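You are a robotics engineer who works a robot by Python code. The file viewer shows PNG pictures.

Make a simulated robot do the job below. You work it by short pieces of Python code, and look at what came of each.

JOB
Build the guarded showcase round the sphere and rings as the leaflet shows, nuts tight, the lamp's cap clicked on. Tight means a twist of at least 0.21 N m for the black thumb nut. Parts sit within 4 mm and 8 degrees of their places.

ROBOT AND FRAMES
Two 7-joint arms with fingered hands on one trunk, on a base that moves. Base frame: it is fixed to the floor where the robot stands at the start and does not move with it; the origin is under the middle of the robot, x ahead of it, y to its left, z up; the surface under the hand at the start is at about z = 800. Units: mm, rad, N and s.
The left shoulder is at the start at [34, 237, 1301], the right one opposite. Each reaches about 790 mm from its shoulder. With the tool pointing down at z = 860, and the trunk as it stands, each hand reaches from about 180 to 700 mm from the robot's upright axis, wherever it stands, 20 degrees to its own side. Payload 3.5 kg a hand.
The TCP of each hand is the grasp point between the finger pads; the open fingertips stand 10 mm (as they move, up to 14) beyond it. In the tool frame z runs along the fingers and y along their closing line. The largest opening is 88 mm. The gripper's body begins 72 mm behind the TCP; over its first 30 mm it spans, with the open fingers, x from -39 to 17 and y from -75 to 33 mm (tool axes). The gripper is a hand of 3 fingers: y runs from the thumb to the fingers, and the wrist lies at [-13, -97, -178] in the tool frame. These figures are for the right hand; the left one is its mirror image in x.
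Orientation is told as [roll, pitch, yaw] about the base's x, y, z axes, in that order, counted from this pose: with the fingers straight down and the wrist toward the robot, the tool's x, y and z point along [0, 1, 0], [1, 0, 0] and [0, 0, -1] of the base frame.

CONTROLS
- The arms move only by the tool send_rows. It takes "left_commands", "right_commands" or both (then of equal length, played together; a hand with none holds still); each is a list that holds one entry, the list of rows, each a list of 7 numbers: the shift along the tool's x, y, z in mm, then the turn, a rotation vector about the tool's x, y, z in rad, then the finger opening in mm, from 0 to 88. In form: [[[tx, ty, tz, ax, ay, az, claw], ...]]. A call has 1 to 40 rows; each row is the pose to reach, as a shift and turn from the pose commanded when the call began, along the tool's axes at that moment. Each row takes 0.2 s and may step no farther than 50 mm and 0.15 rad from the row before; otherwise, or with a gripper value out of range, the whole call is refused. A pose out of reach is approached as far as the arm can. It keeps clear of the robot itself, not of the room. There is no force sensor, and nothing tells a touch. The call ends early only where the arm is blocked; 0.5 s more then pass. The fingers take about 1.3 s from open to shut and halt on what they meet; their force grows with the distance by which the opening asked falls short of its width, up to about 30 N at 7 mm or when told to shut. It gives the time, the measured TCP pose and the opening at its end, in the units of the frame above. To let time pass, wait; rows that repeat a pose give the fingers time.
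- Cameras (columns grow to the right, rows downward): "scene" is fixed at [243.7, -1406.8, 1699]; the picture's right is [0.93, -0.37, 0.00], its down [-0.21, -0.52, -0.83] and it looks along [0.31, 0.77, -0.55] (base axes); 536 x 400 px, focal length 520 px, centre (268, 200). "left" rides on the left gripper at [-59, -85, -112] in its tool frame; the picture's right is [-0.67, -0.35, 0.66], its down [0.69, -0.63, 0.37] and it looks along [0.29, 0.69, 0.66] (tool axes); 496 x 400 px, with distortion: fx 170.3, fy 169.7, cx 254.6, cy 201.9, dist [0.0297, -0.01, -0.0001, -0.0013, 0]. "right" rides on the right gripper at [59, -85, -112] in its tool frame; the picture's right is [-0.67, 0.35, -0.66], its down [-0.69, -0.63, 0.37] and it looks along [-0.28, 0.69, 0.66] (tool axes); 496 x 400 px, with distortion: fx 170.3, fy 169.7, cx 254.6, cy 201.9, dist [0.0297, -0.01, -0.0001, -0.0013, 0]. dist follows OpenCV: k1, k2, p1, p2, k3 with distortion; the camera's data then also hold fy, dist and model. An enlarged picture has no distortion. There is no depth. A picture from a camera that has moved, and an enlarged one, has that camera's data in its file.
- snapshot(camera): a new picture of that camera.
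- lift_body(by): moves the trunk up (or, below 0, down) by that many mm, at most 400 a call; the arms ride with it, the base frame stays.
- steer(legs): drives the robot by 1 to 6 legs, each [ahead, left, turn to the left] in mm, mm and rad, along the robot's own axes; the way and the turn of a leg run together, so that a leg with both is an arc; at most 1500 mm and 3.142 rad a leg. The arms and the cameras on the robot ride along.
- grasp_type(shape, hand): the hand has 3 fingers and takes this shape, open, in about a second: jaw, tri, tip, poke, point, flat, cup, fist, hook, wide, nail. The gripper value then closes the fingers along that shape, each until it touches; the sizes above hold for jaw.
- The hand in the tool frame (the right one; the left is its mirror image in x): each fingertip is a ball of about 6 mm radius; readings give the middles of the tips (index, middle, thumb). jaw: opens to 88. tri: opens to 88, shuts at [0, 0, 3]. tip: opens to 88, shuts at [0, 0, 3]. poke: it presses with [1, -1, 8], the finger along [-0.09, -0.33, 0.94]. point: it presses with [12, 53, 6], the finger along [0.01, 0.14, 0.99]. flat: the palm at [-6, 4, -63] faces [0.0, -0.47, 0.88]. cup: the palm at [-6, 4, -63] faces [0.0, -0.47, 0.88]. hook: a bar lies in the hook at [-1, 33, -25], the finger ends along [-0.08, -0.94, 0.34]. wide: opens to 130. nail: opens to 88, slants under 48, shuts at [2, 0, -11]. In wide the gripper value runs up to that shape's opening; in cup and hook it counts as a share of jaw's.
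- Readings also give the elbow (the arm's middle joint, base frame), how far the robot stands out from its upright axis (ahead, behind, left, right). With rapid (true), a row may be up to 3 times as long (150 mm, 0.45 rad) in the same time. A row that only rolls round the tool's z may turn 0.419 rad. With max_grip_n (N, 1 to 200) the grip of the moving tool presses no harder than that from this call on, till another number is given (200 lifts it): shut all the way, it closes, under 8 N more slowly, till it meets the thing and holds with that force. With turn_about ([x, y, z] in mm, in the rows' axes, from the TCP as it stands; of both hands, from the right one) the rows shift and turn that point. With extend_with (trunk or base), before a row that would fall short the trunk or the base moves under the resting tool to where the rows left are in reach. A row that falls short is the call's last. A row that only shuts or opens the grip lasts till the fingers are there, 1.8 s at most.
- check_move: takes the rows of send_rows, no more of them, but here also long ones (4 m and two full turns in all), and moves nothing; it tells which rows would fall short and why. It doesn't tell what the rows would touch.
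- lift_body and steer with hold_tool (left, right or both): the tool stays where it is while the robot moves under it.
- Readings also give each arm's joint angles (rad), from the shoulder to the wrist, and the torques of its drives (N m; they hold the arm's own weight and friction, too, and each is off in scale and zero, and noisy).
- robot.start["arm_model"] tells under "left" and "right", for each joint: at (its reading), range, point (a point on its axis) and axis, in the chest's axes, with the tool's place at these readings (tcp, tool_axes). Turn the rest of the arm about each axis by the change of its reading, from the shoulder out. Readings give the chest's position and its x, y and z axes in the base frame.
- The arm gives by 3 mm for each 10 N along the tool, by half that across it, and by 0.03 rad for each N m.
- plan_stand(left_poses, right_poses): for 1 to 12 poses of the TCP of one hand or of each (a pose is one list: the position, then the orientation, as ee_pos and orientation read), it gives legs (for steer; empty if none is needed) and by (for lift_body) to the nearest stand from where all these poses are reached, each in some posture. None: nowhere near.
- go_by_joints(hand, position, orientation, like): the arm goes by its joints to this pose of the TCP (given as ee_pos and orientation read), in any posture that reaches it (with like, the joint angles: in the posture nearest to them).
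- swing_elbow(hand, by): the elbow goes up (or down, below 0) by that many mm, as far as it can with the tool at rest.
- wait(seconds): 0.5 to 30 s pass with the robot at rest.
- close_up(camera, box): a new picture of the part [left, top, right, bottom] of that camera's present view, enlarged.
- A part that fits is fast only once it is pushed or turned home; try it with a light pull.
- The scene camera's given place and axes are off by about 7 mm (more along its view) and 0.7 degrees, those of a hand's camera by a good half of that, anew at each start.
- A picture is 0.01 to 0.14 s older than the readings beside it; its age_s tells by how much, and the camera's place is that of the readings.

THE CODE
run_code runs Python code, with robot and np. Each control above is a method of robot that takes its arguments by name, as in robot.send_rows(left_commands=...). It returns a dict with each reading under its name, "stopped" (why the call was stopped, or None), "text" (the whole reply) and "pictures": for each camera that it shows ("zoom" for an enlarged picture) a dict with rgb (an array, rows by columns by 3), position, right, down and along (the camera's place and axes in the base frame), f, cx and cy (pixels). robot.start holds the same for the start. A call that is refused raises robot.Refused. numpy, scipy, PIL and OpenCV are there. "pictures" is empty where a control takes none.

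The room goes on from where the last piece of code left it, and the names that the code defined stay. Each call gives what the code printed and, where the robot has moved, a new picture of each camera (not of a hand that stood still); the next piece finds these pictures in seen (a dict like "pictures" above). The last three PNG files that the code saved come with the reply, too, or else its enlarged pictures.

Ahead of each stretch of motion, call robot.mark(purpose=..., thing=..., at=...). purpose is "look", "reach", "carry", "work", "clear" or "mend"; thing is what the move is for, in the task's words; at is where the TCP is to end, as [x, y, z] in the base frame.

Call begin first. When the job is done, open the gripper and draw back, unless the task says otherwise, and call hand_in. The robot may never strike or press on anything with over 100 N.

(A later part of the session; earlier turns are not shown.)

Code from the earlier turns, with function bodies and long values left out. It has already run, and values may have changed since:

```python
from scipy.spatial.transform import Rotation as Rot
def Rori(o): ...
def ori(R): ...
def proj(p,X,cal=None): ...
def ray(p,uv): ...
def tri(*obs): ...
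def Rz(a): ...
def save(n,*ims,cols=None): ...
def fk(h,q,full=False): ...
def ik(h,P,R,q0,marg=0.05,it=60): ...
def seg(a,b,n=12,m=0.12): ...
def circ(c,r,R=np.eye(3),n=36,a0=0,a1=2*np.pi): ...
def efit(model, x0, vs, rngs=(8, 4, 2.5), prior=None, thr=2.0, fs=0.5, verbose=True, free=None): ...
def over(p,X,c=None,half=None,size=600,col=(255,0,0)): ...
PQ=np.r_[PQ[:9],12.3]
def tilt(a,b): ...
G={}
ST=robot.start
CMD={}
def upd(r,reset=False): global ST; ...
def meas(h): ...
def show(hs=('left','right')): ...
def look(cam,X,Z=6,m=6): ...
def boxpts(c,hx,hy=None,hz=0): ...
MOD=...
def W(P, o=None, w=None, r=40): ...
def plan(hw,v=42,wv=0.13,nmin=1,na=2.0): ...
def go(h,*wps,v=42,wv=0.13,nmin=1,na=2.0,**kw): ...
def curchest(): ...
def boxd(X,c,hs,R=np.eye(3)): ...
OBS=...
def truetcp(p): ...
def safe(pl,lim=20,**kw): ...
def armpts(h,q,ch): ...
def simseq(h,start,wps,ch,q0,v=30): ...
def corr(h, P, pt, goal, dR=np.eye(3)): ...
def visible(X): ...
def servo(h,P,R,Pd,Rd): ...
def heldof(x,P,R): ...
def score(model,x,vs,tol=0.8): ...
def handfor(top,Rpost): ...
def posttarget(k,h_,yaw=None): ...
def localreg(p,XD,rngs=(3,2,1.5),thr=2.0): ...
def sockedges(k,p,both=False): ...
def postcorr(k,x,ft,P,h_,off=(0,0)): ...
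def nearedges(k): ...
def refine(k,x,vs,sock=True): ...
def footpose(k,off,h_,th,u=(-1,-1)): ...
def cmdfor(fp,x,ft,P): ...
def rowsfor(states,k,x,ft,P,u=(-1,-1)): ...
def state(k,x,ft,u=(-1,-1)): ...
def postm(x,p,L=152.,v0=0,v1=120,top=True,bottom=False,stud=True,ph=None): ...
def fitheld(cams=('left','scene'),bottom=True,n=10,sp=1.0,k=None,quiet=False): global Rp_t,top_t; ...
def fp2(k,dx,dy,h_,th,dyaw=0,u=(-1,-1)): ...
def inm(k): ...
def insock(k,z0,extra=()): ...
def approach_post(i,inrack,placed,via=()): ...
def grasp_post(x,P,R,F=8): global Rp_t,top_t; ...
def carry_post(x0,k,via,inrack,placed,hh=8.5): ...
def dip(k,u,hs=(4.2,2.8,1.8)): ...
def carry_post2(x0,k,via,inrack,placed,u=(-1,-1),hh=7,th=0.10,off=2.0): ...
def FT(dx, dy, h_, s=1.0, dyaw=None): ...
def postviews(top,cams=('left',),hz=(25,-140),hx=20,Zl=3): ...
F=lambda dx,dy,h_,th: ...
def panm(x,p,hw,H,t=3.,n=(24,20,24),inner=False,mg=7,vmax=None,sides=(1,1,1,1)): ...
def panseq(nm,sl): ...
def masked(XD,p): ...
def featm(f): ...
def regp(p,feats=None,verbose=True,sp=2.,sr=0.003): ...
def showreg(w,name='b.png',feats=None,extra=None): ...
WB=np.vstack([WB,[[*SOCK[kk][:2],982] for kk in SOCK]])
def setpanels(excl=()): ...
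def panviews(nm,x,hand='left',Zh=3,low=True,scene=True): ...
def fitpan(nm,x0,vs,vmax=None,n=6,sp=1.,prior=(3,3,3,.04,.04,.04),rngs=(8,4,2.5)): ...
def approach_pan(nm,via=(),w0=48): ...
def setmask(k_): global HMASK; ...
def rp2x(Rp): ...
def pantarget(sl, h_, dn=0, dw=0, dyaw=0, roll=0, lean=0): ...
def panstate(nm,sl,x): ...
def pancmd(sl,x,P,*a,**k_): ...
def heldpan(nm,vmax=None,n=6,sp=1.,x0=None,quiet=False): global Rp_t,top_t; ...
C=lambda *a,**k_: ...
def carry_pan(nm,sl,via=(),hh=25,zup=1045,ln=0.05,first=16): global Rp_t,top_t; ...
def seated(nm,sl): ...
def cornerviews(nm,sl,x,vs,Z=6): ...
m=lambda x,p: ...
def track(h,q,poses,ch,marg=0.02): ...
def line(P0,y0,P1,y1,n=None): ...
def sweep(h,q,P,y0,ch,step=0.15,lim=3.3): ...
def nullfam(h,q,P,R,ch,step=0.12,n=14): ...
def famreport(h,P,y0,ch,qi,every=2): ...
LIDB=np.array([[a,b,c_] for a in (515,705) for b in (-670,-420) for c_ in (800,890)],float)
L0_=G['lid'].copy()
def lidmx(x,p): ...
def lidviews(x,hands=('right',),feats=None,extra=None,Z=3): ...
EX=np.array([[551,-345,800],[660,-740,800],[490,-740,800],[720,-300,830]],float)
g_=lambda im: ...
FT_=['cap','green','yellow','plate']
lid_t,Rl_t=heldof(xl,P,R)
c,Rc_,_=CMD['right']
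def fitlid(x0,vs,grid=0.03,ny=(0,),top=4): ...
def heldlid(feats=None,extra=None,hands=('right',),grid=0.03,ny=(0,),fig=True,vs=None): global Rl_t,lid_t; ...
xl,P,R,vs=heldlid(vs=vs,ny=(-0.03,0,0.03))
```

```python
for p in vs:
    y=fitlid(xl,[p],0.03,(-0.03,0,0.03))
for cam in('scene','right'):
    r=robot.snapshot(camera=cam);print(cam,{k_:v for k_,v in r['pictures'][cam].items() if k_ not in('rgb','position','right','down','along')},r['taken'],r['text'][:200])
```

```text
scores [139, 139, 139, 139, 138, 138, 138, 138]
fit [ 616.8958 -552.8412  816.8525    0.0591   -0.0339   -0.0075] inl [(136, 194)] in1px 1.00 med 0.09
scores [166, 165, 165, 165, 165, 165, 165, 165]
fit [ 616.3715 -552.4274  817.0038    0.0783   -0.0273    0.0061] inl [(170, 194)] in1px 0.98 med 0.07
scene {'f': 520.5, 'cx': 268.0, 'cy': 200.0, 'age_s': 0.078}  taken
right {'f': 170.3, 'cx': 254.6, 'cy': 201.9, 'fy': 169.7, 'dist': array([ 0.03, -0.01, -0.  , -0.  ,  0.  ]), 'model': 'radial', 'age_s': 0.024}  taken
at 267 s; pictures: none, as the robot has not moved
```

```python
xm=np.array([616.6,-552.6,816.9,0.068,-0.02,0.0]);lid_t,Rl_t=heldof(xm,P,R)
c,Rc_,_=CMD['right'];dR=Rz(PQ[3]-xm[3])
goal=np.r_[PQ[:2],979.7+6+11]
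c3,R3_=corr('right',P,xm[:3],goal,dR);print(c3,ori(R3_))
pl=plan({'right':[W([c[0],c[1]+8,c3[2]+8],Rz(-0.03)@Rc_,9.5,75),W([c3[0],c3[1]-40,c3[2]+8],R3_,9.5,30),W(c3,R3_,9.5)]},v=32,wv=0.03,na=4)
print([tuple((P_+[0,0,-55]).round()) for P_,R_,w_ in pl['right']])
safe(pl)
FT2=['plate','FL','BL','BR','FR','nut1','nut2','nut3'];setmask('shut')
xl,P,R,vs=heldlid(FT2,None,hands=('right',),ny=(-0.04,0,0.04))
```

```text
[ 617.07 -165.76 1045.24] [0.   0.   0.08]
[(np.float64(615.0), np.float64(-549.0), np.float64(817.0)), (np.float64(615.0), np.float64(-548.0), np.float64(834.0)), (np.float64(615.0), np.float64(-547.0), np.float64(860.0)), (np.float64(615.0), np.float64(-546.0), np.float64(891.0)), (np.float64(615.0), np.float64(-545.0), np.float64(922.0)), (np.float64(615.0), np.float64(-540.0), np.float64(953.0)), (np.float64(615.0), np.float64(-523.0), np.float64(980.0)), (np.float64(616.0), np.float64(-496.0), np.float64(994.0)), (np.float64(616.0), np.float64(-465.0), np.float64(998.0)), (np.float64(616.0), np.float64(-434.0), np.float64(998.0)), (np.float64(616.0), np.float64(-402.0), np.float64(998.0)), (np.float64(616.0), np.float64(-371.0), np.float64(998.0)), (np.float64(616.0), np.float64(-340.0), np.float64(998.0)), (np.float64(617.0), np.float64(-308.0), np.float64(998.0)), (np.float64(617.0), np.float64(-277.0), np.float64(998.0)), (np.float64(617.0), np.float64(-246.0), np.float64(998.0)), (np.float64(617.0), np.float64(-215.0), np.float64(998.0)), (np.float64(617.0), np.float64(-189.0), np.float64(995.0)), (np.float64(617.0), np.float64(-172.0), np.float64(991.0)), (np.float64(617.0), np.float64(-166.0), np.float64(990.0))]
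right end elbow [ 479.79 -466.93 1177.13] q [ 1.05  0.51 -1.08  1.96  1.22 -2.02  2.02] bad [] column 177 
   near: {}
20 rows
t 272.5 stopped None base [180.5, -151.2, 0.002] chest [160.4, -150.6, 1293.9]
right [617.0, -169.5, 1046.9] [0.004, 0.002, 0.085] w 7.9 | meas-cmd [-0.07 -3.74  1.66] [3.82 2.33 3.1 ] 
   elbow [482.6, -473.0, 1182.4] q [1.059, 0.532, -1.079, 1.979, 1.229, -2.021, 2.028] 
   tau [12.25, 2.83, 5.33, 2.21, -0.41, -0.26, 0.04] tips [[4.5, 10.4, 2.2], [-9.0, 10.7, 3.9], [0.4, -10.9, 3.0]]
regp right [ 0.41  0.53  0.58 -0.16 -1.93 -0.78] inliers 504
scores [40, 40, 40, 40, 39, 39, 39, 36]
fit [ 619.9724 -167.8509  998.0637   -0.0489    0.0138   -0.028 ] inl [(18, 194), (35, 194)] in1px 0.85 med 0.28
t 272.5 lid in tool [ 0.82  2.48 49.6 ] pole at tips [0.46 1.12 3.  ] tilt [ 13.76 -28.02] yaw -0.04893590815053315
   tips [[4.5, 10.4, 2.2], [-9.0, 10.7, 3.9], [0.4, -10.9, 3.0]]
at 273 s; pictures: scene, right, a.png
```

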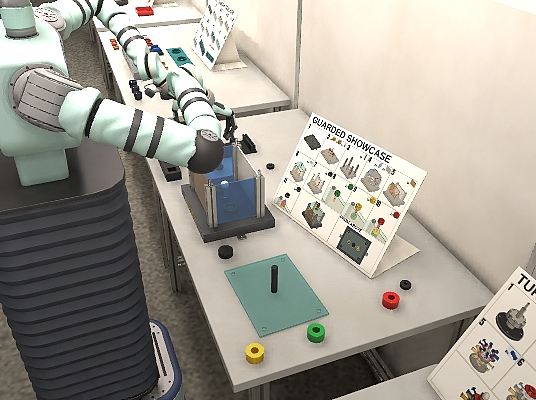

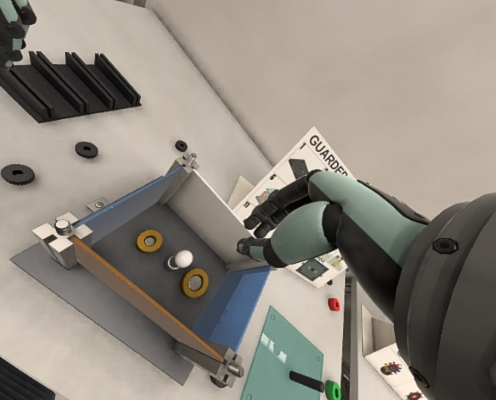

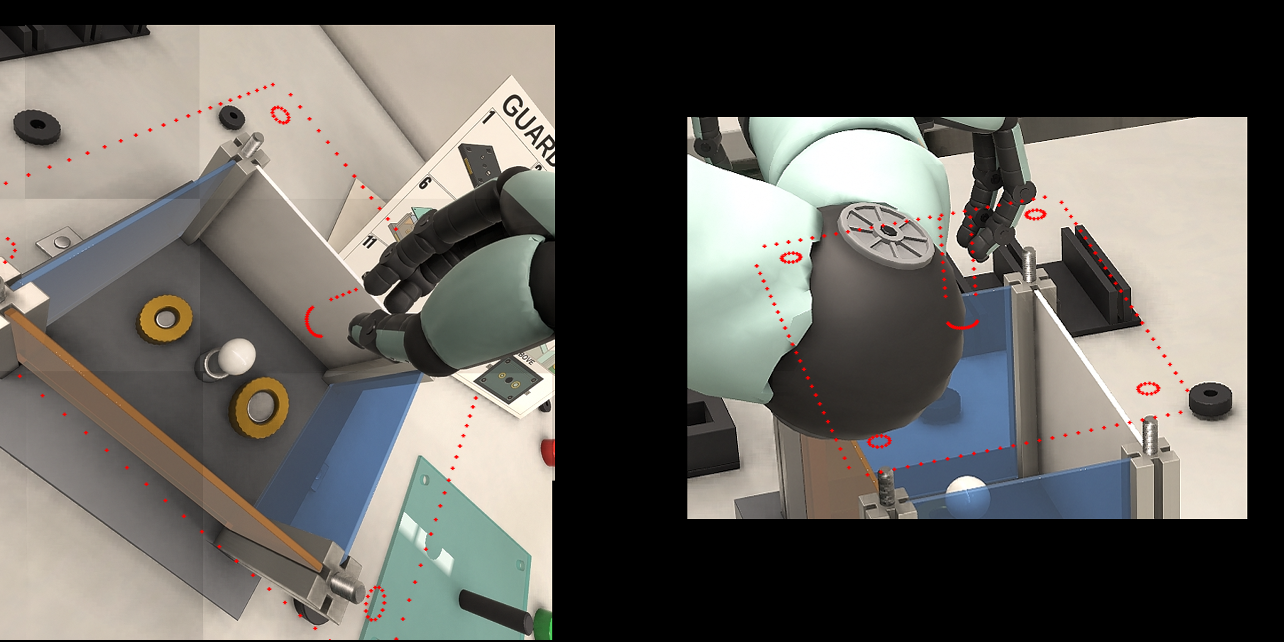

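```python
s=look('scene',np.vstack([LIDB,[[640,-740,800],[480,-740,800],[530,-350,830]]]))
wv=look('right',np.vstack([LIDB,WB]),Z=3);regp(wv,FT2)
xl=fitlid(np.array([617,-553,805.95,0.03,0,0]),[s,wv],0.0,(-0.08,-0.04,0,0.04,0.08));print(xl)
G['lid']=np.r_[xl,L0_[6:]]
for nm_ in('cap','green','yellow'):
    y=efit(lambda x,p:MOD[nm_][0](np.r_[x[:2],G[nm_][2:]],p),G[nm_][:2],[s],prior=[5,5],verbose=False);print(nm_,y-G[nm_][:2])
save('a.png',over(s,lidmx(xl,s)[0],size=800))
q=np.array(ST['right_joint angles']);p_,Rt,pts,axs=fk('right',q,True)
for j in range(3,7): print(j+1,'pt',Rt.T@(pts[j]-p_),'axis',Rt.T@axs[j])
# left arm is unobstructed in the scene view: wrist size
P,R=meas('left');s2=look('scene',np.vstack([boxpts(P,60),boxpts(P+R@[13,-97,-178],90)]))
q=np.array(ST['left_joint angles']);p_,Rt,pts,axs=fk('left',q,True);a7=R@(Rt.T@axs[6]);w0=P+R@(Rt.T@(pts[5]-p_));a7=a7*np.sign(a7@(P-w0))
e1=np.cross(a7,w0-s2['position']);e1/=np.linalg.norm(e1)
X=np.array([w0+a7*d+e1*r_ for d in range(-60,141,20) for r_ in(-50,-40,0,40,50)])
save('b.png',over(s2,X,size=900))
```

```text
regp right [ 0.34  0.42  0.6   0.18 -2.19 -0.69] inliers 504
scores [318, 318, 318, 318, 318, 318, 318, 318]
fit [ 616.064  -550.6037  805.7033    0.0267    0.0005    0.    ] inl [(191, 194), (123, 194)] in1px 0.98 med 0.09
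[ 616.06 -550.6   805.7     0.03    0.      0.  ]
cap [0.01 0.09]
green [-0.02 -0.06]
yellow [0.01 0.05]
4 pt [-289.72 -159.47 -134.01] axis [-0.22  0.34 -0.91]
5 pt [-201.98 -121.18 -141.  ] axis [ 0.97  0.12 -0.19]
6 pt [ -12.68  -96.85 -177.8 ] axis [ 0.38  0.92 -0.07]
7 pt [ -12.67  -63.76 -133.84] axis [-0.   0.6  0.8]
at 273 s; pictures: a.png, b.png
```

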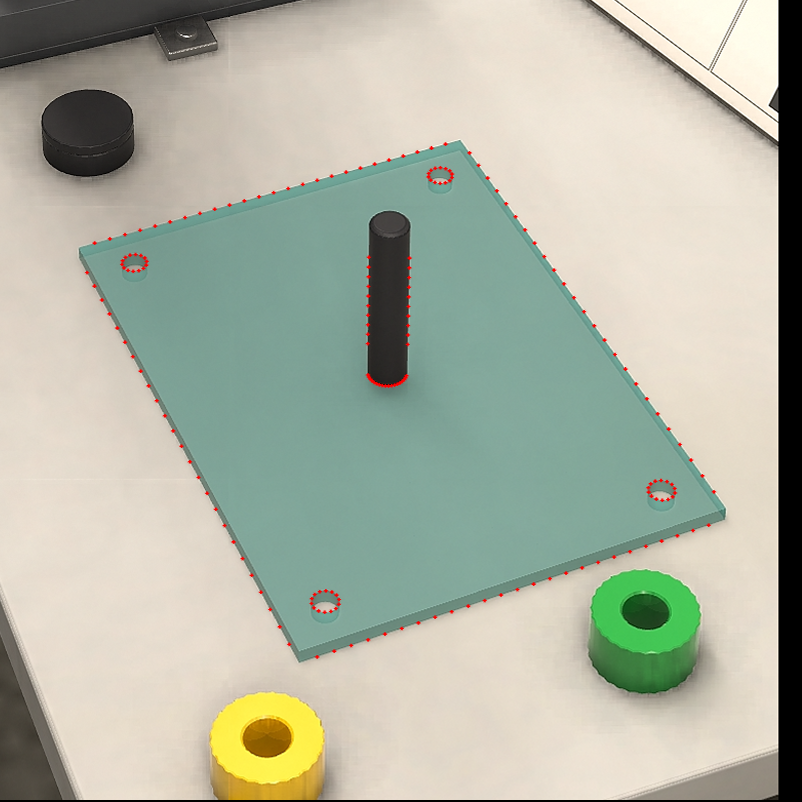

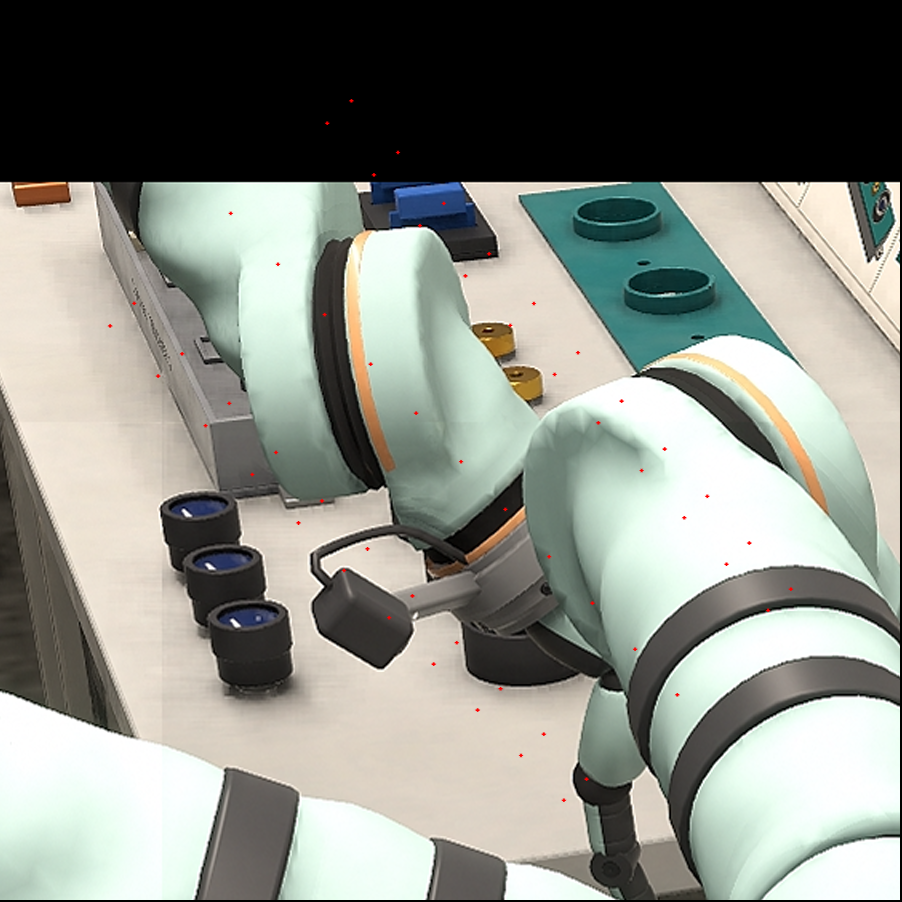

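```python
RH0=np.array([[0,0.6,0.8],[0,-0.8,0.6],[1,0,0.]])
def Rhook(az,pitch=0.,roll=0.): return Rz(az)@Rot.from_rotvec([0,pitch,0]).as_matrix()@Rot.from_rotvec([roll,0,0]).as_matrix()@RH0
print(np.linalg.det(RH0))
# table front edge near y=-550
p=look('scene',np.array([[420,-760,800],[470,-400,800],[420,-400,800],[470,-760,800]],float))
y=efit(lambda x,p:seg([x[0],-740,800],[x[1],-420,800],30,0),[438,444],[p],prior=[15,15],rngs=(25,12,5,2));print('table edge',y)
save('a.png',over(p,seg([y[0],-740,800],[y[1],-420,800],30,0)[0],size=600))
OBS['table']=([445+345,-170,787],[345,600,13],np.eye(3))
bar=np.array([0,24,-36.])
for az in(-0.15,0.1,0.35):
    Rh=Rhook(az,0.09);Ph=np.array([616,-550.6,806+63])-Rh@bar;Rl=Rhook(az-0.047,0);Pl=np.array([618.3,-168.9,966+63])-Rl@bar
    print('az',az,'tcp',Ph,'wrist',Ph+Rh@[-13,-97,-178])
    simseq('right',meas('right'),[W([640,-400,1040],None,0,80),W(Ph+[0,0,75],Rh,0,20),W(Ph,Rh,0,0)],curchest(),ST['right_joint angles'])
    q1=simseq('right',meas('right'),[W([640,-400,1040],None,0,80),W(Ph+[0,0,75],Rh,0,20),W(Ph,Rh,0,0),W(Ph+[0,0,200],Rl,0,60),W(Pl+[0,0,35],Rl,0,10),W(Pl,Rl,0,0)],curchest(),ST['right_joint angles'])
```

```text
1.0
fit [436.532  442.9498] inl [(30, 30)] in1px 1.00 med 0.01
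table edge [436.53 442.95]
az -0.15 tcp [ 636.28 -512.4   867.71] wrist [ 433.21 -511.24  872.79]
right end elbow [ 183.58 -441.82  996.82] q [-0.11  0.15  0.17  1.32 -0.26  0.32  1.84] bad [] column 69 
   near: {'table': (24, 23, 'W')}
   min joint margins [0.94 0.55 1.5  0.38 1.65 0.88 1.01]
right end elbow [ 178.08 -264.21 1020.23] q [-0.15 -0.38 -0.57  1.64 -1.48 -0.75  2.98] bad [41, 42, 43] column -68 
   near: {'table': (34, 22, 'W'), 'postFL': (41, 43, 'W'), 'postFR': (38, 37, 'W'), 'case': (33, 43, 'W')}
   min joint margins [0.88 0.02 1.5  0.38 1.36 0.88 0.02]
az 0.1 tcp [ 626.2  -508.57  867.71] wrist [ 429.16 -557.69  872.79]
right end elbow [ 191.85 -544.1  1034.21] q [-0.09  0.56 -0.26  1.25  0.26  0.5   1.63] bad [] column 144 
   near: {'table': (25, 22, 'W')}
   min joint margins [0.96 0.96 1.5  0.39 1.65 0.88 1.02]
right end elbow [ 165.58 -274.94 1016.62] q [-0.2  -0.35 -0.49  1.71 -1.59 -0.36  2.92] bad [] column -70 
   near: {'table': (36, 21, 'W'), 'postFL': (56, 42, 'W'), 'postFR': (38, 37, 'W'), 'case': (27, 42, 'W')}
   min joint margins [0.86 0.02 1.5  0.39 1.28 0.88 0.08]
az 0.35 tcp [ 615.48 -507.36  867.71] wrist [ 436.72 -603.69  872.79]
right end elbow [ 251.21 -609.14 1092.29] q [ 0.14  0.89 -0.86  1.12  0.56  0.87  1.52] bad [] column 184 
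   near: {'table': (24, 22, 'W')}
   min joint margins [1.17 0.97 1.5  0.39 1.65 0.88 1.01]
right end elbow [ 158.79 -283.92 1013.87] q [-0.23 -0.33 -0.38  1.8   0.38 -0.16  0.89] bad [] column -73 
   near: {'table': (37, 21, 'W'), 'postFR': (38, 37, 'W'), 'case': (26, 41, 'W')}
   min joint margins [0.89 0.02 1.5  0.39 1.51 0.88 1.02]
at 273 s; pictures: a.png
```

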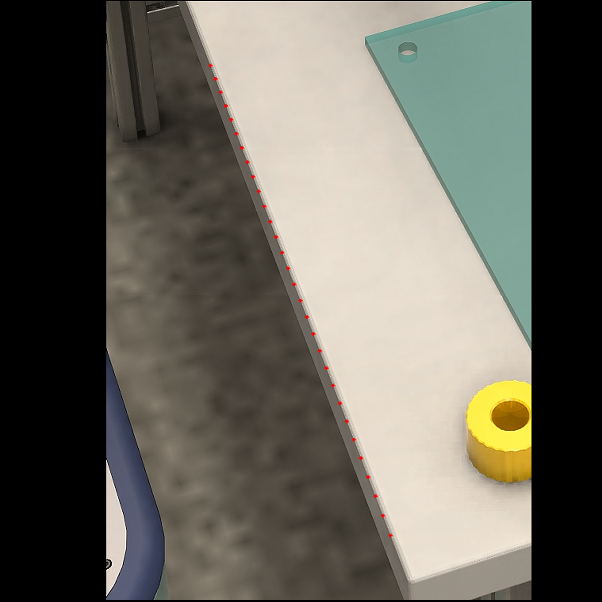

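```python
OBS['table']=([439+345,-170,787],[345,600,13],np.eye(3));OBS['yellow']=([502,-715,810],[20,20,11],np.eye(3));OBS['green']=([649,-713,810],[20,20,11],np.eye(3))
def pathposes(h,start,wps,v=30):
    old=CMD[h];CMD[h]=[np.array(start[0],float),start[1],0];ps=plan({h:wps},v=v)[h];CMD[h]=old;return [(a,b) for a,b,_ in ps]
def summ(tr): return 'ok %d lim %.2f obs %.0f col %.0f chest %.0f jump %.2f'%(all(t[1] for t in tr),min(t[2] for t in tr),min(t[3] for t in tr),min(t[4] for t in tr),min(t[5] for t in tr),max(np.abs(a[0]-b[0]).max() for a,b in zip(tr[1:],tr[:-1])))
ch=curchest()
for az in(0.35,0.55):
    Rh=Rhook(az,0.09);Ph=np.array([616,-550.6,806+63])-Rh@bar;Rl=Rhook(az-0.047,0);Pl=np.array([618.3,-168.9,966+63])-Rl@bar
    tr=track('right',np.array(ST['right_joint angles']),pathposes('right',meas('right'),[W([640,-400,1040],None,0,80),W(Ph+[0,0,75],Rh,0,20),W(Ph,Rh,0,0)]),ch);print('az',az,'approach',summ(tr),tr[-1][0],tr[-1][6])
    ps=pathposes('right',(Ph,Rh),[W(Ph+[0,0,30],Rh,0,10),W(Ph+[0,0,200],Rl,0,60),W(Pl+[0,0,35],Rl,0,10),W(Pl,Rl,0,0)])
    for qq in nullfam('right',tr[-1][0],Ph,Rh,ch,step=0.1)[::2]:
        t2=track('right',qq,ps,ch);print('  ',t2[0][6].round(),qq,'->',t2[-1][6].round(),t2[-1][0],summ(t2))
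```

```text
az 0.35 approach ok 1 lim 0.39 obs 23 col 184 chest 195 jump 0.22 [ 0.14  0.89 -0.86  1.12  0.56  0.87  1.52] [ 251.21 -609.14 1092.29]
   [ 411. -574. 1169.] [ 0.9   0.81 -2.51  1.11  1.5   1.77  1.08] -> [ 494. -430. 1196.] [ 1.23  0.42 -2.01  1.83  1.91  1.98 -0.03] ok 1 lim 0.02 obs 26 col 69 chest 126 jump 0.14
   [ 411. -574. 1169.] [ 0.9   0.81 -2.52  1.11  1.5   1.78  1.08] -> [ 494. -430. 1196.] [ 1.23  0.42 -2.01  1.83  1.91  1.98 -0.03] ok 1 lim 0.02 obs 26 col 69 chest 126 jump 0.14
   [ 387. -596. 1167.] [ 0.81  0.89 -2.27  1.12  1.38  1.62  1.1 ] -> [ 479. -452. 1171.] [ 1.11  0.47 -1.88  1.83  1.88  1.87 -0.09] ok 1 lim 0.26 obs 26 col 69 chest 126 jump 0.14
   [ 356. -614. 1160.] [ 0.68  0.96 -1.97  1.12  1.25  1.44  1.14] -> [ 448. -476. 1132.] [ 0.93  0.51 -1.68  1.84  1.84  1.68 -0.16] ok 1 lim 0.38 obs 26 col 69 chest 126 jump 0.14
   [ 326. -625. 1148.] [ 0.53  1.   -1.68  1.13  1.11  1.28  1.2 ] -> [ 410. -488. 1094.] [ 0.73  0.51 -1.48  1.84  1.82  1.48 -0.22] ok 1 lim 0.38 obs 26 col 60 chest 120 jump 0.14
   [ 297. -628. 1134.] [ 0.38  0.99 -1.39  1.12  0.96  1.12  1.28] -> [ 366. -488. 1059.] [ 0.54  0.47 -1.27  1.83  1.81  1.27 -0.28] ok 1 lim 0.38 obs 26 col 41 chest 101 jump 0.14
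   [ 270. -625. 1117.] [ 0.25  0.95 -1.11  1.12  0.78  0.99  1.39] -> [ 319. -475. 1029.] [ 0.36  0.39 -1.08  1.83  1.81  1.04 -0.34] ok 1 lim 0.39 obs 26 col 20 chest 81 jump 0.17
   [ 246. -616. 1098.] [ 0.14  0.89 -0.86  1.12  0.56  0.87  1.52] -> [ 159. -285. 1014.] [-0.23 -0.32 -0.38  1.8   0.37 -0.16  0.91] ok 1 lim 0.02 obs 26 col -73 chest 7 jump 0.31
   [ 228. -602. 1081.] [ 0.06  0.81 -0.64  1.11  0.3   0.79  1.68] -> [ 162. -296. 1009.] [-0.21 -0.28 -0.41  1.8   0.05 -0.15  1.26] ok 1 lim 0.10 obs 26 col -76 chest 11 jump 0.13
   [ 214. -586. 1065.] [ 0.01  0.72 -0.45  1.11  0.02  0.75  1.86] -> [ 166. -309. 1005.] [-0.19 -0.23 -0.44  1.8  -0.32 -0.16  1.68] ok 1 lim 0.17 obs 26 col -77 chest 15 jump 0.13
   [ 205. -567. 1050.] [-0.03  0.63 -0.27  1.11 -0.27  0.74  2.03] -> [ 174. -326. 1000.] [-0.15 -0.17 -0.49  1.8  -0.66 -0.2   2.1 ] ok 1 lim 0.23 obs 26 col -80 chest 20 jump 0.13
   [ 200. -546. 1035.] [-0.04  0.53 -0.1   1.1  -0.58  0.77  2.19] -> [ 198. -370.  993.] [-0.06 -0.02 -0.6   1.81 -0.95 -0.38  2.64] ok 1 lim 0.32 obs 26 col -56 chest 31 jump 0.15
   [ 199. -522. 1022.] [-0.04  0.43  0.08  1.1  -0.89  0.83  2.33] -> [ 236. -418.  996.] [ 0.08  0.16 -0.76  1.82 -0.96 -0.62  2.96] ok 1 lim 0.02 obs 26 col -28 chest 46 jump 0.14
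   [ 203. -494. 1010.] [-0.03  0.32  0.27  1.11 -1.19  0.94  2.42] -> [ 236. -418.  996.] [ 0.08  0.16 -0.76  1.82 -0.96 -0.62  2.96] ok 1 lim 0.02 obs 26 col -28 chest 46 jump 0.23
   [ 215. -464. 1002.] [ 0.01  0.2   0.47  1.11 -1.48  1.07  2.46] -> [ 156. -269. 1020.] [-0.25 -0.38 -0.33  1.75 -1.91  0.16  2.98] ok 0 lim 0.02 obs 16 col -74 chest 7 jump 0.31
az 0.55 approach ok 1 lim 0.39 obs 23 col 184 chest 195 jump 0.47 [ 0.45  0.97 -1.47  0.95  0.67  1.25  1.49] [ 314.44 -614.02 1124.78]
   [ 403. -577. 1161.] [ 0.85  0.8  -2.51  0.94  1.28  1.78  1.22] -> [ 496. -454. 1212.] [ 1.26  0.51 -2.06  1.86  1.88  1.73  0.17] ok 1 lim 0.02 obs 22 col 81 chest 139 jump 0.15
   [ 403. -577. 1161.] [ 0.85  0.8  -2.51  0.94  1.28  1.78  1.22] -> [ 496. -454. 1212.] [ 1.26  0.51 -2.06  1.86  1.88  1.73  0.17] ok 1 lim 0.02 obs 22 col 81 chest 139 jump 0.15
   [ 403. -577. 1161.] [ 0.85  0.8  -2.51  0.94  1.28  1.78  1.22] -> [ 496. -454. 1212.] [ 1.26  0.51 -2.06  1.86  1.88  1.73  0.17] ok 1 lim 0.02 obs 22 col 81 chest 139 jump 0.15
   [ 403. -577. 1161.] [ 0.85  0.8  -2.52  0.94  1.28  1.78  1.22] -> [ 496. -454. 1212.] [ 1.26  0.51 -2.06  1.86  1.88  1.73  0.17] ok 1 lim 0.02 obs 22 col 81 chest 139 jump 0.15
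   [ 389. -590. 1160.] [ 0.8   0.86 -2.35  0.94  1.18  1.68  1.25] -> [ 487. -467. 1199.] [ 1.2   0.54 -1.99  1.86  1.87  1.66  0.14] ok 1 lim 0.14 obs 22 col 81 chest 139 jump 0.15
   [ 363. -607. 1156.] [ 0.7   0.93 -2.05  0.95  1.02  1.52  1.31] -> [ 458. -497. 1161.] [ 1.01  0.6  -1.77  1.87  1.85  1.46  0.07] ok 1 lim 0.41 obs 22 col 81 chest 139 jump 0.15
   [ 337. -618. 1147.] [ 0.57  0.96 -1.76  0.95  0.85  1.37  1.39] -> [ 420. -514. 1121.] [ 0.8   0.62 -1.54  1.87  1.85  1.25  0.  ] ok 1 lim 0.41 obs 22 col 74 chest 134 jump 0.15
   [ 312. -623. 1135.] [ 0.45  0.97 -1.47  0.95  0.67  1.25  1.49] -> [ 376. -518. 1081.] [ 0.6   0.59 -1.31  1.86  1.86  1.03 -0.08] ok 1 lim 0.42 obs 22 col 61 chest 122 jump 0.15
   [ 288. -622. 1120.] [ 0.33  0.94 -1.19  0.95  0.46  1.14  1.61] -> [ 327. -506. 1045.] [ 0.39  0.51 -1.08  1.86  1.91  0.79 -0.18] ok 1 lim 0.43 obs 22 col 43 chest 101 jump 0.22
   [ 268. -615. 1104.] [ 0.23  0.89 -0.93  0.94  0.22  1.07  1.74] -> [ 188. -364.  993.] [-0.1  -0.05 -0.46  1.83  0.45 -0.23  1.15] ok 1 lim 0.31 obs 22 col -48 chest 28 jump 0.15
   [ 251. -605. 1087.] [ 0.15  0.82 -0.69  0.94 -0.04  1.02  1.88] -> [ 200. -389.  992.] [-0.05  0.04 -0.53  1.84 -0.01 -0.21  1.69] ok 1 lim 0.44 obs 22 col -30 chest 38 jump 0.15
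   [ 238. -590. 1071.] [ 0.09  0.74 -0.46  0.93 -0.32  1.01  2.02] -> [ 213. -409.  993.] [-0.01  0.11 -0.59  1.84 -0.38 -0.24  2.14] ok 1 lim 0.44 obs 22 col -20 chest 45 jump 0.15
   [ 229. -571. 1054.] [ 0.06  0.65 -0.24  0.93 -0.61  1.03  2.14] -> [ 234. -437.  998.] [ 0.07  0.22 -0.68  1.84 -0.7  -0.33  2.62] ok 1 lim 0.31 obs 22 col -7 chest 56 jump 0.15
   [ 226. -550. 1039.] [ 0.04  0.54 -0.03  0.93 -0.91  1.09  2.25] -> [ 262. -466. 1008.] [ 0.16  0.33 -0.8   1.85 -0.83 -0.47  2.94] ok 1 lim 0.02 obs 22 col 10 chest 70 jump 0.15
   [ 228. -525. 1025.] [ 0.05  0.44  0.18  0.93 -1.21  1.18  2.31] -> [ 262. -466. 1008.] [ 0.16  0.33 -0.8   1.85 -0.83 -0.47  2.94] ok 1 lim 0.02 obs 22 col 10 chest 70 jump 0.20
at 273 s; pictures: none, as the robot has not moved
```

```python
AZ=0.53;Rh=Rhook(AZ,0.09);Ph=np.array([616,-550.6,806+63])-Rh@bar;Phov=Ph+[0,0,68]
c_,Rc_=ch;qh,ok=ik('right',Rc_.T@(Phov-c_),Rc_.T@Rh,[0.52,0.98,-1.62,1.2,0.8,1.15,1.42]);print(ok,qh,armpts('right',qh,ch)[2],Phov,ori(Rh),np.abs(Rori(ori(Rh))-Rh).max())
q0=np.array(ST['right_joint angles'])
for t in np.linspace(0,1,11):
    q=q0+(qh-q0)*t;p_,Rt=fk('right',q)[:2];Pw=c_+Rc_@p_;Rw=Rc_@Rt;X,rr,e=armpts('right',q,ch)
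    hp=np.array([Pw+Rw@[a,b,c2] for a in(-24,48) for b in(-44,62) for c2 in(-100,0)])
    print(round(t,1),Pw.round(),'hand low',hp[:,2].min().round(),'obs hand',round(min(boxd(hp,*o).min() for o in OBS.values())),'arm',round(min((boxd(X,*o)-rr).min() for o in OBS.values())))
t2=track('right',qh,pathposes('right',(Phov,Rh),[W(Ph,Rh,0,0),W(Ph+[0,0,200],Rhook(AZ-0.047),0,60),W(Pl+[0,0,35],Rhook(AZ-0.047),0,10),W(Pl,Rhook(AZ-0.047),0,0)]),ch);print(summ(t2),t2[-1][0],t2[-1][6])
```

```text
True [ 0.54  1.22 -1.55  1.34  0.88  1.14  1.37] [ 310.43 -653.75 1191.94] [ 607.75 -508.15  935.71] [ 1.5   0.05 -0.4 ] 1.734723475976807e-16
0.0 [ 614. -168. 1050.] hand low 1050.0 obs hand 79 arm 143
0.1 [ 609. -170. 1004.] hand low 992.0 obs hand 34 arm 95
0.2 [ 607. -176.  968.] hand low 945.0 obs hand -13 arm 54
0.3 [ 610. -186.  940.] hand low 909.0 obs hand -24 arm 18
0.4 [ 617. -205.  919.] hand low 883.0 obs hand -25 arm -12
0.5 [ 625. -233.  905.] hand low 866.0 obs hand -24 arm 1
0.6 [ 633. -272.  897.] hand low 858.0 obs hand -9 arm 45
0.7 [ 637. -320.  895.] hand low 857.0 obs hand 25 arm 93
0.8 [ 636. -377.  901.] hand low 866.0 obs hand 66 arm 89
0.9 [ 626. -441.  914.] hand low 883.0 obs hand 83 arm 90
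1.0 [ 608. -508.  936.] hand low 908.0 obs hand 108 arm 88
ok 1 lim 0.41 obs 24 col 64 chest 125 jump 0.18 [ 0.67  0.6  -1.4   1.87  1.85  1.15 -0.07] [ 393.85 -516.27 1094.94]
at 273 s; pictures: none, as the robot has not moved
```

```python
OBS['pole']=([616,-550.6,845],[8,8,40],np.eye(3));OBS['lidp']=([616,-550.6,803],[88,118,3],np.eye(3))
def handclear(Pw,Rw):
    hp=np.array([Pw+Rw@[a,b,c2] for a in(-24,12,48) for b in(-44,10,62) for c2 in(-100,-50,0)]);return min(boxd(hp,*o).min() for o in OBS.values())
res=[]
for mid in ([600,-430,1050],[620,-470,1040],[640,-450,1060],[660,-480,1030]):
  for f in (0.,0.2,0.4,0.6):
    Rm=Rot.from_rotvec(Rot.from_matrix(Rh@meas('right')[1].T).as_rotvec()*f).as_matrix()@meas('right')[1]
    ps=pathposes('right',meas('right'),[W(mid,Rm,0,70),W(Phov,Rh,0,0)],v=40);tr=track('right',q0,ps,ch)
    print(mid,f,len(ps),summ(tr),'hand %.0f'%min(handclear(*p_) for p_ in ps),tr[-1][0],tr[-1][6].round())
```

```text
[600, -430, 1050] 0.0 19 ok 1 lim 0.27 obs 66 col 185 chest 193 jump 0.34 hand 32 [ 0.4   1.21 -1.32  1.34  0.77  1.04  1.46] [ 289. -656. 1179.]
[600, -430, 1050] 0.2 17 ok 1 lim 0.26 obs 66 col 185 chest 191 jump 0.30 hand 32 [ 0.36  1.2  -1.26  1.34  0.74  1.01  1.48] [ 284. -656. 1175.]
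[600, -430, 1050] 0.4 15 ok 1 lim 0.26 obs 66 col 185 chest 190 jump 0.29 hand 32 [ 0.28  1.18 -1.12  1.34  0.65  0.95  1.55] [ 271. -655. 1166.]
[600, -430, 1050] 0.6 14 ok 1 lim 0.26 obs 66 col 184 chest 187 jump 0.28 hand 32 [ 0.2   1.14 -0.96  1.34  0.53  0.88  1.64] [ 257. -652. 1154.]
[620, -470, 1040] 0.0 20 ok 1 lim 0.17 obs 66 col 161 chest 194 jump 0.52 hand 32 [-0.09  0.64 -0.01  1.32  2.69 -0.85 -0.16] [ 192. -570. 1051.]
[620, -470, 1040] 0.2 18 ok 1 lim 0.19 obs 66 col 160 chest 193 jump 0.45 hand 32 [-0.09  0.62  0.01  1.32  2.67 -0.85 -0.14] [ 192. -567. 1049.]
[620, -470, 1040] 0.4 16 ok 1 lim 0.32 obs 66 col 185 chest 192 jump 0.44 hand 32 [ 0.43  1.21 -1.37  1.34  0.8   1.06  1.44] [ 294. -656. 1182.]
[620, -470, 1040] 0.6 14 ok 1 lim 0.31 obs 66 col 184 chest 191 jump 0.31 hand 32 [ 0.32  1.19 -1.19  1.34  0.69  0.98  1.52] [ 277. -655. 1170.]
[640, -450, 1060] 0.0 20 ok 1 lim 0.20 obs 66 col 159 chest 195 jump 0.35 hand 32 [-0.09  0.62  0.01  1.32  2.66 -0.86 -0.13] [ 192. -567. 1049.]
[640, -450, 1060] 0.2 18 ok 1 lim 0.22 obs 66 col 157 chest 194 jump 0.42 hand 32 [-0.09  0.61  0.03  1.32  2.64 -0.87 -0.12] [ 192. -564. 1047.]
[640, -450, 1060] 0.4 16 ok 1 lim 0.23 obs 66 col 157 chest 194 jump 0.55 hand 32 [-0.09  0.61  0.03  1.32  2.63 -0.87 -0.11] [ 192. -563. 1047.]
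[640, -450, 1060] 0.6 14 ok 1 lim 0.33 obs 66 col 185 chest 193 jump 0.37 hand 32 [ 0.37  1.2  -1.27  1.34  0.74  1.01  1.48] [ 285. -656. 1176.]
[660, -480, 1030] 0.0 20 ok 1 lim 0.16 obs 66 col 162 chest 195 jump 0.35 hand 32 [-0.09  0.64 -0.01  1.32  2.7  -0.84 -0.16] [ 192. -571. 1052.]
[660, -480, 1030] 0.2 18 ok 1 lim 0.17 obs 66 col 161 chest 195 jump 0.34 hand 32 [-0.09  0.64 -0.01  1.32  2.69 -0.84 -0.16] [ 192. -570. 1051.]
[660, -480, 1030] 0.4 16 ok 1 lim 0.19 obs 66 col 160 chest 194 jump 0.46 hand 32 [-0.09  0.63  0.    1.32  2.68 -0.85 -0.14] [ 192. -568. 1050.]
[660, -480, 1030] 0.6 14 ok 1 lim 0.38 obs 66 col 184 chest 194 jump 0.39 hand 32 [ 0.45  1.21 -1.41  1.34  0.82  1.08  1.42] [ 297. -655. 1184.]
at 273 s; pictures: none, as the robot has not moved
```

```python
for mid,ym in (([600,-500,1030],0.3),([600,-480,1050],0.3),([590,-520,1040],0.1)):
    tr=track('right',q0,pathposes('right',meas('right'),[W(mid,ym,0,0)],v=40),ch);qm=tr[-1][0];print(mid,summ(tr),qm)
    out=[]
    for t in np.linspace(0,1,11):
        q=qm+(qh-qm)*t;p_,Rt=fk('right',q)[:2];Pw=c_+Rc_@p_;Rw=Rc_@Rt;X,rr,e=armpts('right',q,ch)
        out.append((*Pw.round(),round(handclear(Pw,Rw)),round(min((boxd(X,*o)-rr).min() for o in OBS.values()))))
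    print(np.array(out).T)
```

```text
[600, -500, 1030] ok 1 lim 0.31 obs 137 col 185 chest 193 jump 0.18 [ 0.49  1.56 -0.77  2.06  1.31 -0.8   0.76]
[[ 600.  611.  621.  629.  635.  638.  638.  634.  628.  619.  608.]
 [-500. -490. -483. -479. -477. -478. -481. -486. -492. -499. -508.]
 [1030. 1011.  995.  981.  968.  958.  949.  943.  938.  936.  936.]
 [ 147.  126.  107.   93.   83.   76.   68.   59.   48.   38.   32.]
 [ 198.  176.  154.  132.  111.   92.   74.   58.   45.   38.   37.]]
[600, -480, 1050] ok 1 lim 0.29 obs 142 col 185 chest 193 jump 0.17 [ 0.52  1.54 -0.72  2.12  1.34 -0.91  0.84]
[[ 600.  612.  624.  633.  639.  642.  642.  638.  631.  621.  608.]
 [-480. -469. -463. -459. -460. -463. -469. -476. -486. -496. -508.]
 [1050. 1029. 1011.  995.  980.  967.  957.  948.  941.  937.  936.]
 [ 154.  144.  129.  114.  103.   94.   82.   66.   50.   39.   32.]
 [ 222.  197.  173.  148.  125.  102.   80.   62.   47.   37.   37.]]
[590, -520, 1040] ok 1 lim 0.27 obs 139 col 185 chest 192 jump 0.16 [ 0.44  1.63 -0.72  2.13  1.2  -0.87  1.07]
[[ 590.  601.  610.  618.  624.  628.  629.  627.  623.  616.  608.]
 [-520. -507. -497. -490. -485. -484. -485. -488. -493. -500. -508.]
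 [1040. 1019. 1001.  985.  972.  961.  951.  944.  939.  936.  936.]
 [ 155.  130.  110.   94.   82.   72.   64.   57.   48.   38.   32.]
 [ 208.  182.  158.  135.  114.   94.   75.   59.   46.   39.   37.]]
at 273 s; pictures: none, as the robot has not moved
```

```python
robot.mark(purpose='mend',thing='lid, regrip its pole with a hook grip',at=[float(v) for v in Ph])
safe(plan({'right':[W([600,-500,1030],0.3,80)]},v=42,na=2))
r=robot.grasp_type(shape='hook',hand='right');upd(r);print(r['right_fingertips'],r['right_width'],r['right_shape'])
r=robot.go_by_joints(hand='right',position=[float(v) for v in Phov],orientation=[float(v) for v in ori(Rh)],like=[float(v) for v in qh]);upd(r)
CMD['right']=[Phov.copy(),Rh.copy(),88];show(('right',));print(r['text'][:1500])
P,R=meas('right');s=look('scene',np.vstack([boxpts(P,70),boxpts(P+R@[-13,-97,-178],70),LIDB]))
X=np.vstack([P+np.array(ST['right_fingertips'])@R.T,[P+R@[a,24,-36] for a in range(-130,20,5)]])
save('a.png',over(s,X,c=P+R@[-30,-30,-80],half=420,size=1100))
```

```text
right end elbow [ 277.62 -683.62 1295.12] q [ 0.5   1.56 -0.78  2.06  1.31 -0.8   0.76] bad [] column 183 
   near: {}
10 rows
t 275.6 stopped None base [180.5, -151.2, 0.002] chest [159.8, -152.6, 1293.7]
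right [601.7, -502.6, 1030.2] [0.003, 0.004, 0.296] w 78.0 | meas-cmd [ 1.7 -2.6  0.2] [ 1.69  4.7  -4.01] 
   elbow [276.8, -686.8, 1293.0] q [0.483, 1.562, -0.744, 2.068, 1.328, -0.82, 0.759] 
   tau [7.69, 9.48, 5.73, 0.68, -0.1, 0.17, 0.02] tips [[5.4, 46.0, 4.2], [-8.9, 45.7, 2.5], [-0.7, -45.9, 2.0]]
[[7.7, 29.1, -12.9], [-8.9, 34.1, -6.6], [39.4, 41.6, -36.8]] 39.9 hook
t 279.5 stopped None base [180.5, -151.2, 0.002] chest [159.1, -153.1, 1292.4]
right [607.2, -507.9, 935.4] [1.502, 0.059, -0.395] w 39.7 | meas-cmd [-0.55  0.25 -0.31] [4.97 3.39 4.06] 
   elbow [305.7, -659.5, 1192.5] q [0.501, 1.232, -1.487, 1.37, 0.859, 1.11, 1.386] 
   tau [6.71, 10.06, 3.73, 0.42, 0.06, 0.31, -0.1] tips [[7.1, 27.3, -14.4], [-8.3, 30.6, -9.1], [42.2, 41.0, -35.3]]
t: 279.5
left_ee_pos: [577.7, 70.9, 990.6]
left_orientation: [0.0, -0.001, -0.302]
left_width: 42.8
left_shape: jaw
left_fingertips: [[-5.1, 27.3, 4.2], [9.0, 27.9, 3.3], [-0.2, -28.9, 1.9]]
left_joint angles: [1.257, 1.34, -1.724, 2.258, 0.738, -0.935, 1.67]
left_joint torques: [11.96, 4.24, 6.2, 0.64, -0.31, 0.18, 0.13]
left_elbow: [384.9, 335.0, 1316.9]
right_ee_pos: [607.2, -507.9, 935.4]
right_orientation: [1.502, 0.059, -0.395]
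right_width: 39.7
right_shape: hook
right_fingertips: [[7.1, 27.3, -14.4], [-8.3, 30.6, -9.1], [42.2, 41.0, -35.3]]
right_joint angles: [0.501, 1.232, -1.487, 1.37, 0.859, 1.11, 1.386]
right_joint torques: [6.71, 10.06, 3.73, 0.42, 0.06, 0.31, -0.1]
right_elbow: [305.7, -659.5, 1192.5]
trunk travel left (down, up): [-367.0, 88.0]
robot x, y, heading: [180.5, -151.2, 0.002]
stands out: [473.0, 264.0, 561.0, 573.0]
chest position: [159.1, -153.1, 1292.4]
chest axes: [[0.9997, -0.0014, -0.0236], [0.0014, 1.0, 0.0005], [0.0236, -0.0005, 0.9997]]
at 279 s; pictures: scene, right, a.png
```

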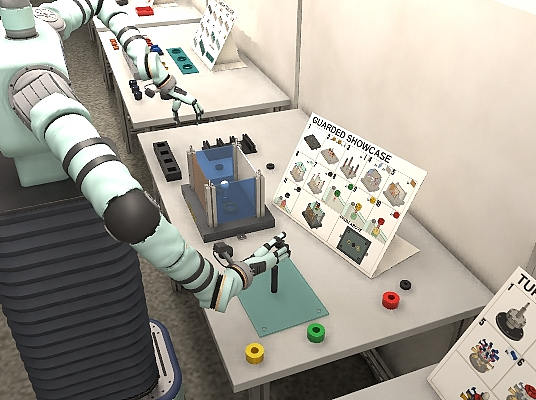

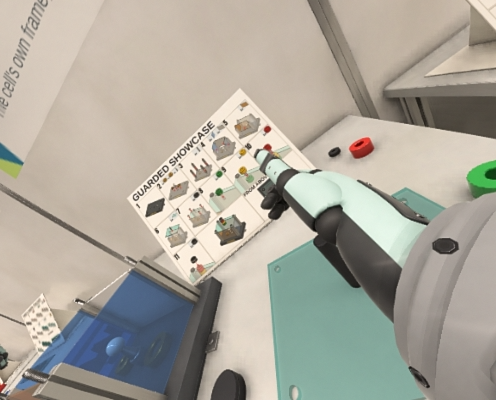

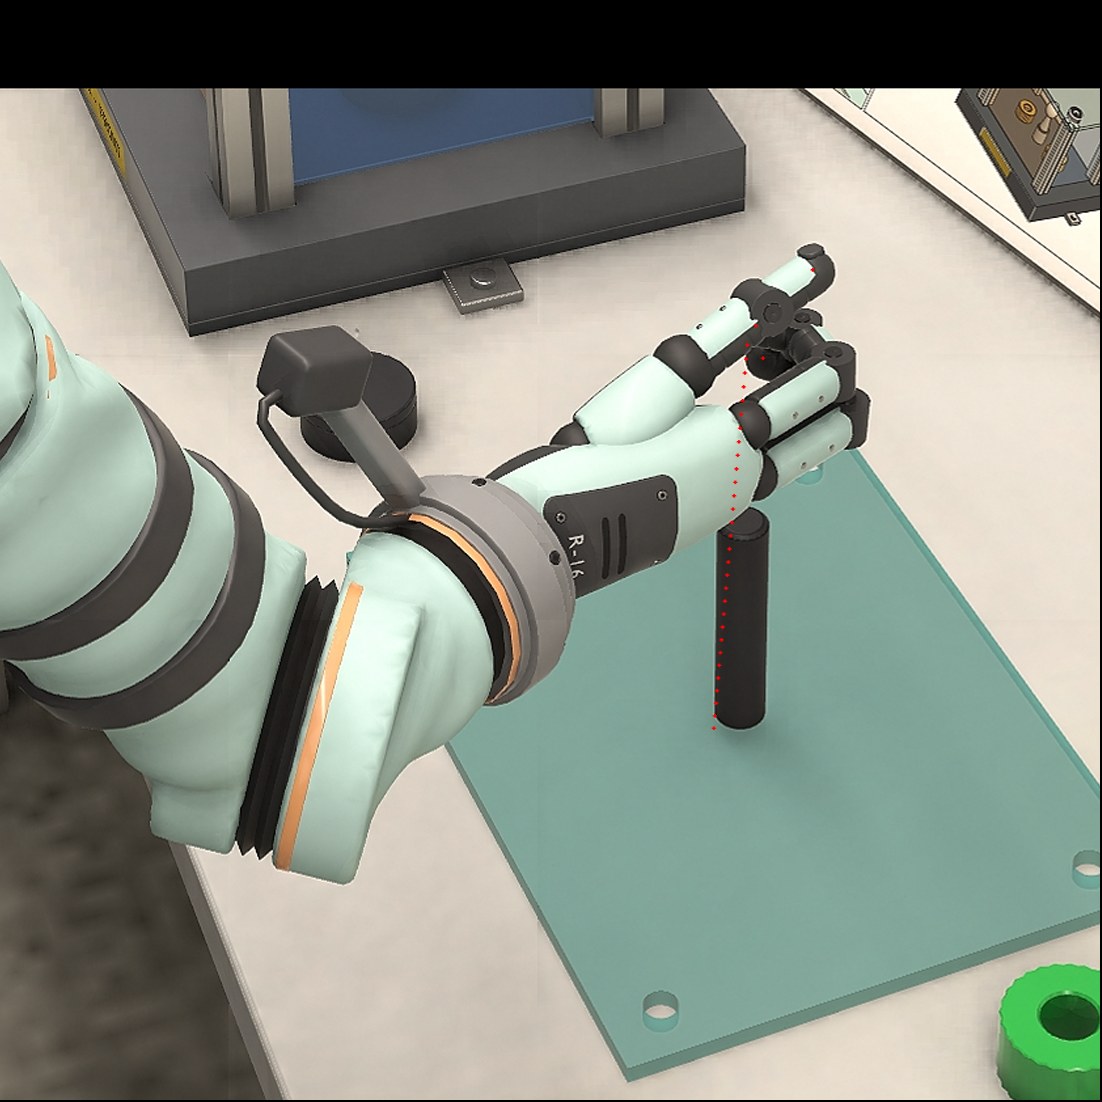

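```python
q=np.array(ST['right_joint angles']);p_,Rt,pts,axs=fk('right',q,True);a6=R@(Rt.T@axs[5]);w0=P+R@(Rt.T@(pts[5]-p_));print(w0,a6)
e1=np.cross(a6,[0,0,1.]);e1/=np.linalg.norm(e1);Rr=np.array([e1,np.cross(a6,e1),a6]).T
X=np.vstack([circ(w0+a6*d,52,Rr,40)[0] for d in(-28,0,28)]);print('low',X[:,2].min()-w0[2])
setmask('open');z=look('right',np.vstack([boxpts(P+R@[0,25,-30],60),[[616,-550,806]]]),Z=4)
save('a.png',over(s,X,size=700),over(z,np.vstack([P+np.array(ST['right_fingertips'])@R.T,[P+R@[a,24,-36] for a in range(-130,20,5)]]),c=P+R@[-10,24,-36],half=330,size=700))
```

```text
[ 449.34 -635.2   940.67] [ 0.85 -0.49 -0.21]
low -56.54044786205054
at 279 s; pictures: a.png
```

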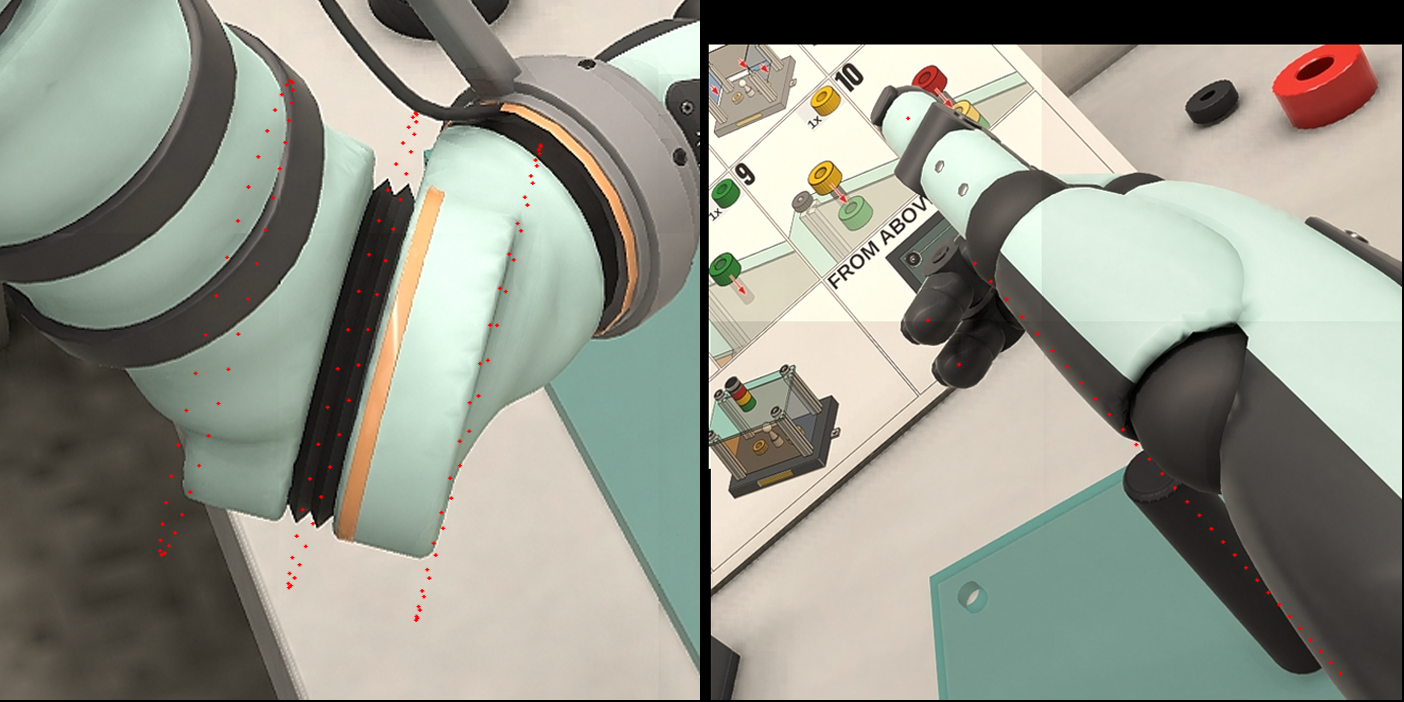

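```python
def unover(p,c,half,size,uv): return proj(p,c)-half+np.array(uv,float)*2*half/size
S_=lambda uv:(s,unover(s,P+R@[-30,-30,-80],420,1100,uv));Z_=lambda uv:(z,unover(z,P+R@[-10,24,-36],330,700,uv))
for nm_,a,b in (('thumb MCP',(682,360),(305,225)),('thumb DIP',(768,302),(232,142)),('thumb tip',(812,268),(206,118))):
    X,e=tri(S_(a),Z_(b));print(nm_,R.T@(X-P),e)
def ontoolx(uv,xt):
    o,d=ray(*S_(uv));o=R.T@(o-P);d=R.T@d;return o+d*(xt-o[0])/d[0]
for nm_,uv,xt in (('index MCP',(752,423),8),('index PIP',(838,372),8),('index DIP',(810,330),7.5),('middle MCP',(760,480),-12),('middle PIP',(850,418),-11)): print(nm_,ontoolx(uv,xt))
```

```text
thumb MCP [ 25.43   4.49 -59.07] [0.77 0.77]
thumb DIP [ 37.14  28.35 -44.45] [0.79 0.79]
thumb tip [ 42.32  40.99 -35.19] [0.24 0.24]
index MCP [  8.    25.76 -64.98]
index PIP [  8.    51.29 -37.37]
index DIP [  7.5   43.55 -15.91]
middle MCP [-12.    29.54 -65.15]
middle PIP [-11.    56.54 -33.64]
at 279 s; pictures: none, as the robot has not moved
```

```python
bar=np.array([0,22,-35.]);Rh=Rhook(AZ,0.02);Ph=np.array([616.06,-550.6,806+60])-Rh@bar
OBS.pop('pole');OBS.pop('lidp')
Pm=np.array([616.06,-550.6,806+105])-Rh@bar
pl=plan({'right':[W(Pm,Rh,88,10),W(Ph,Rh,88)]},v=18,wv=0.04,na=1.6)
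safe(pl,lim=-2)
P,R=meas('right');s=look('scene',np.vstack([boxpts(P,70),boxpts(P+R@[-13,-97,-178],70),LIDB]))
w=look('right',np.vstack([LIDB,WB]),Z=3);regp(w,['plate','FR','BR','lid','cap']);P,R=truetcp(w)
print('pole in tool',R.T@(np.array([616.06,-550.6,866])-P))
X=np.vstack([P+np.array(ST['right_fingertips'])@R.T,lidmx(xl,s)[0]])
save('a.png',over(s,X,c=P+R@[-30,-30,-80],half=420,size=900));showreg(w,feats=['plate','FR','BR','lid','cap'])
```

```text
right end elbow [ 319.79 -602.94 1110.51] q [ 0.46  0.9  -1.51  0.85  0.69  1.37  1.45] bad [] column 196 
   near: {'table': (7, 5, 'W'), 'yellow': (25, 5, 'W')}
6 rows
t 280.9 stopped None base [180.5, -151.2, 0.002] chest [159.3, -152.9, 1292.4]
right [608.5, -509.9, 865.0] [1.554, 0.013, -0.396] w 39.7 | meas-cmd [-0.81 -0.08 -0.7 ] [-0.35  1.23  1.4 ] 
   elbow [317.2, -604.7, 1109.3] q [0.452, 0.92, -1.496, 0.883, 0.682, 1.358, 1.442] 
   tau [7.03, 9.87, 2.93, -0.35, 0.15, 0.36, -0.07] tips [[7.1, 27.3, -14.4], [-8.3, 30.6, -9.1], [42.2, 41.0, -35.3]]
regp right [ 0.13 -1.06  0.76  2.96 -2.73  0.78] inliers 245
pole in tool [ -0.48  22.12 -34.02]
at 281 s; pictures: scene, right, a.png, b.png
```

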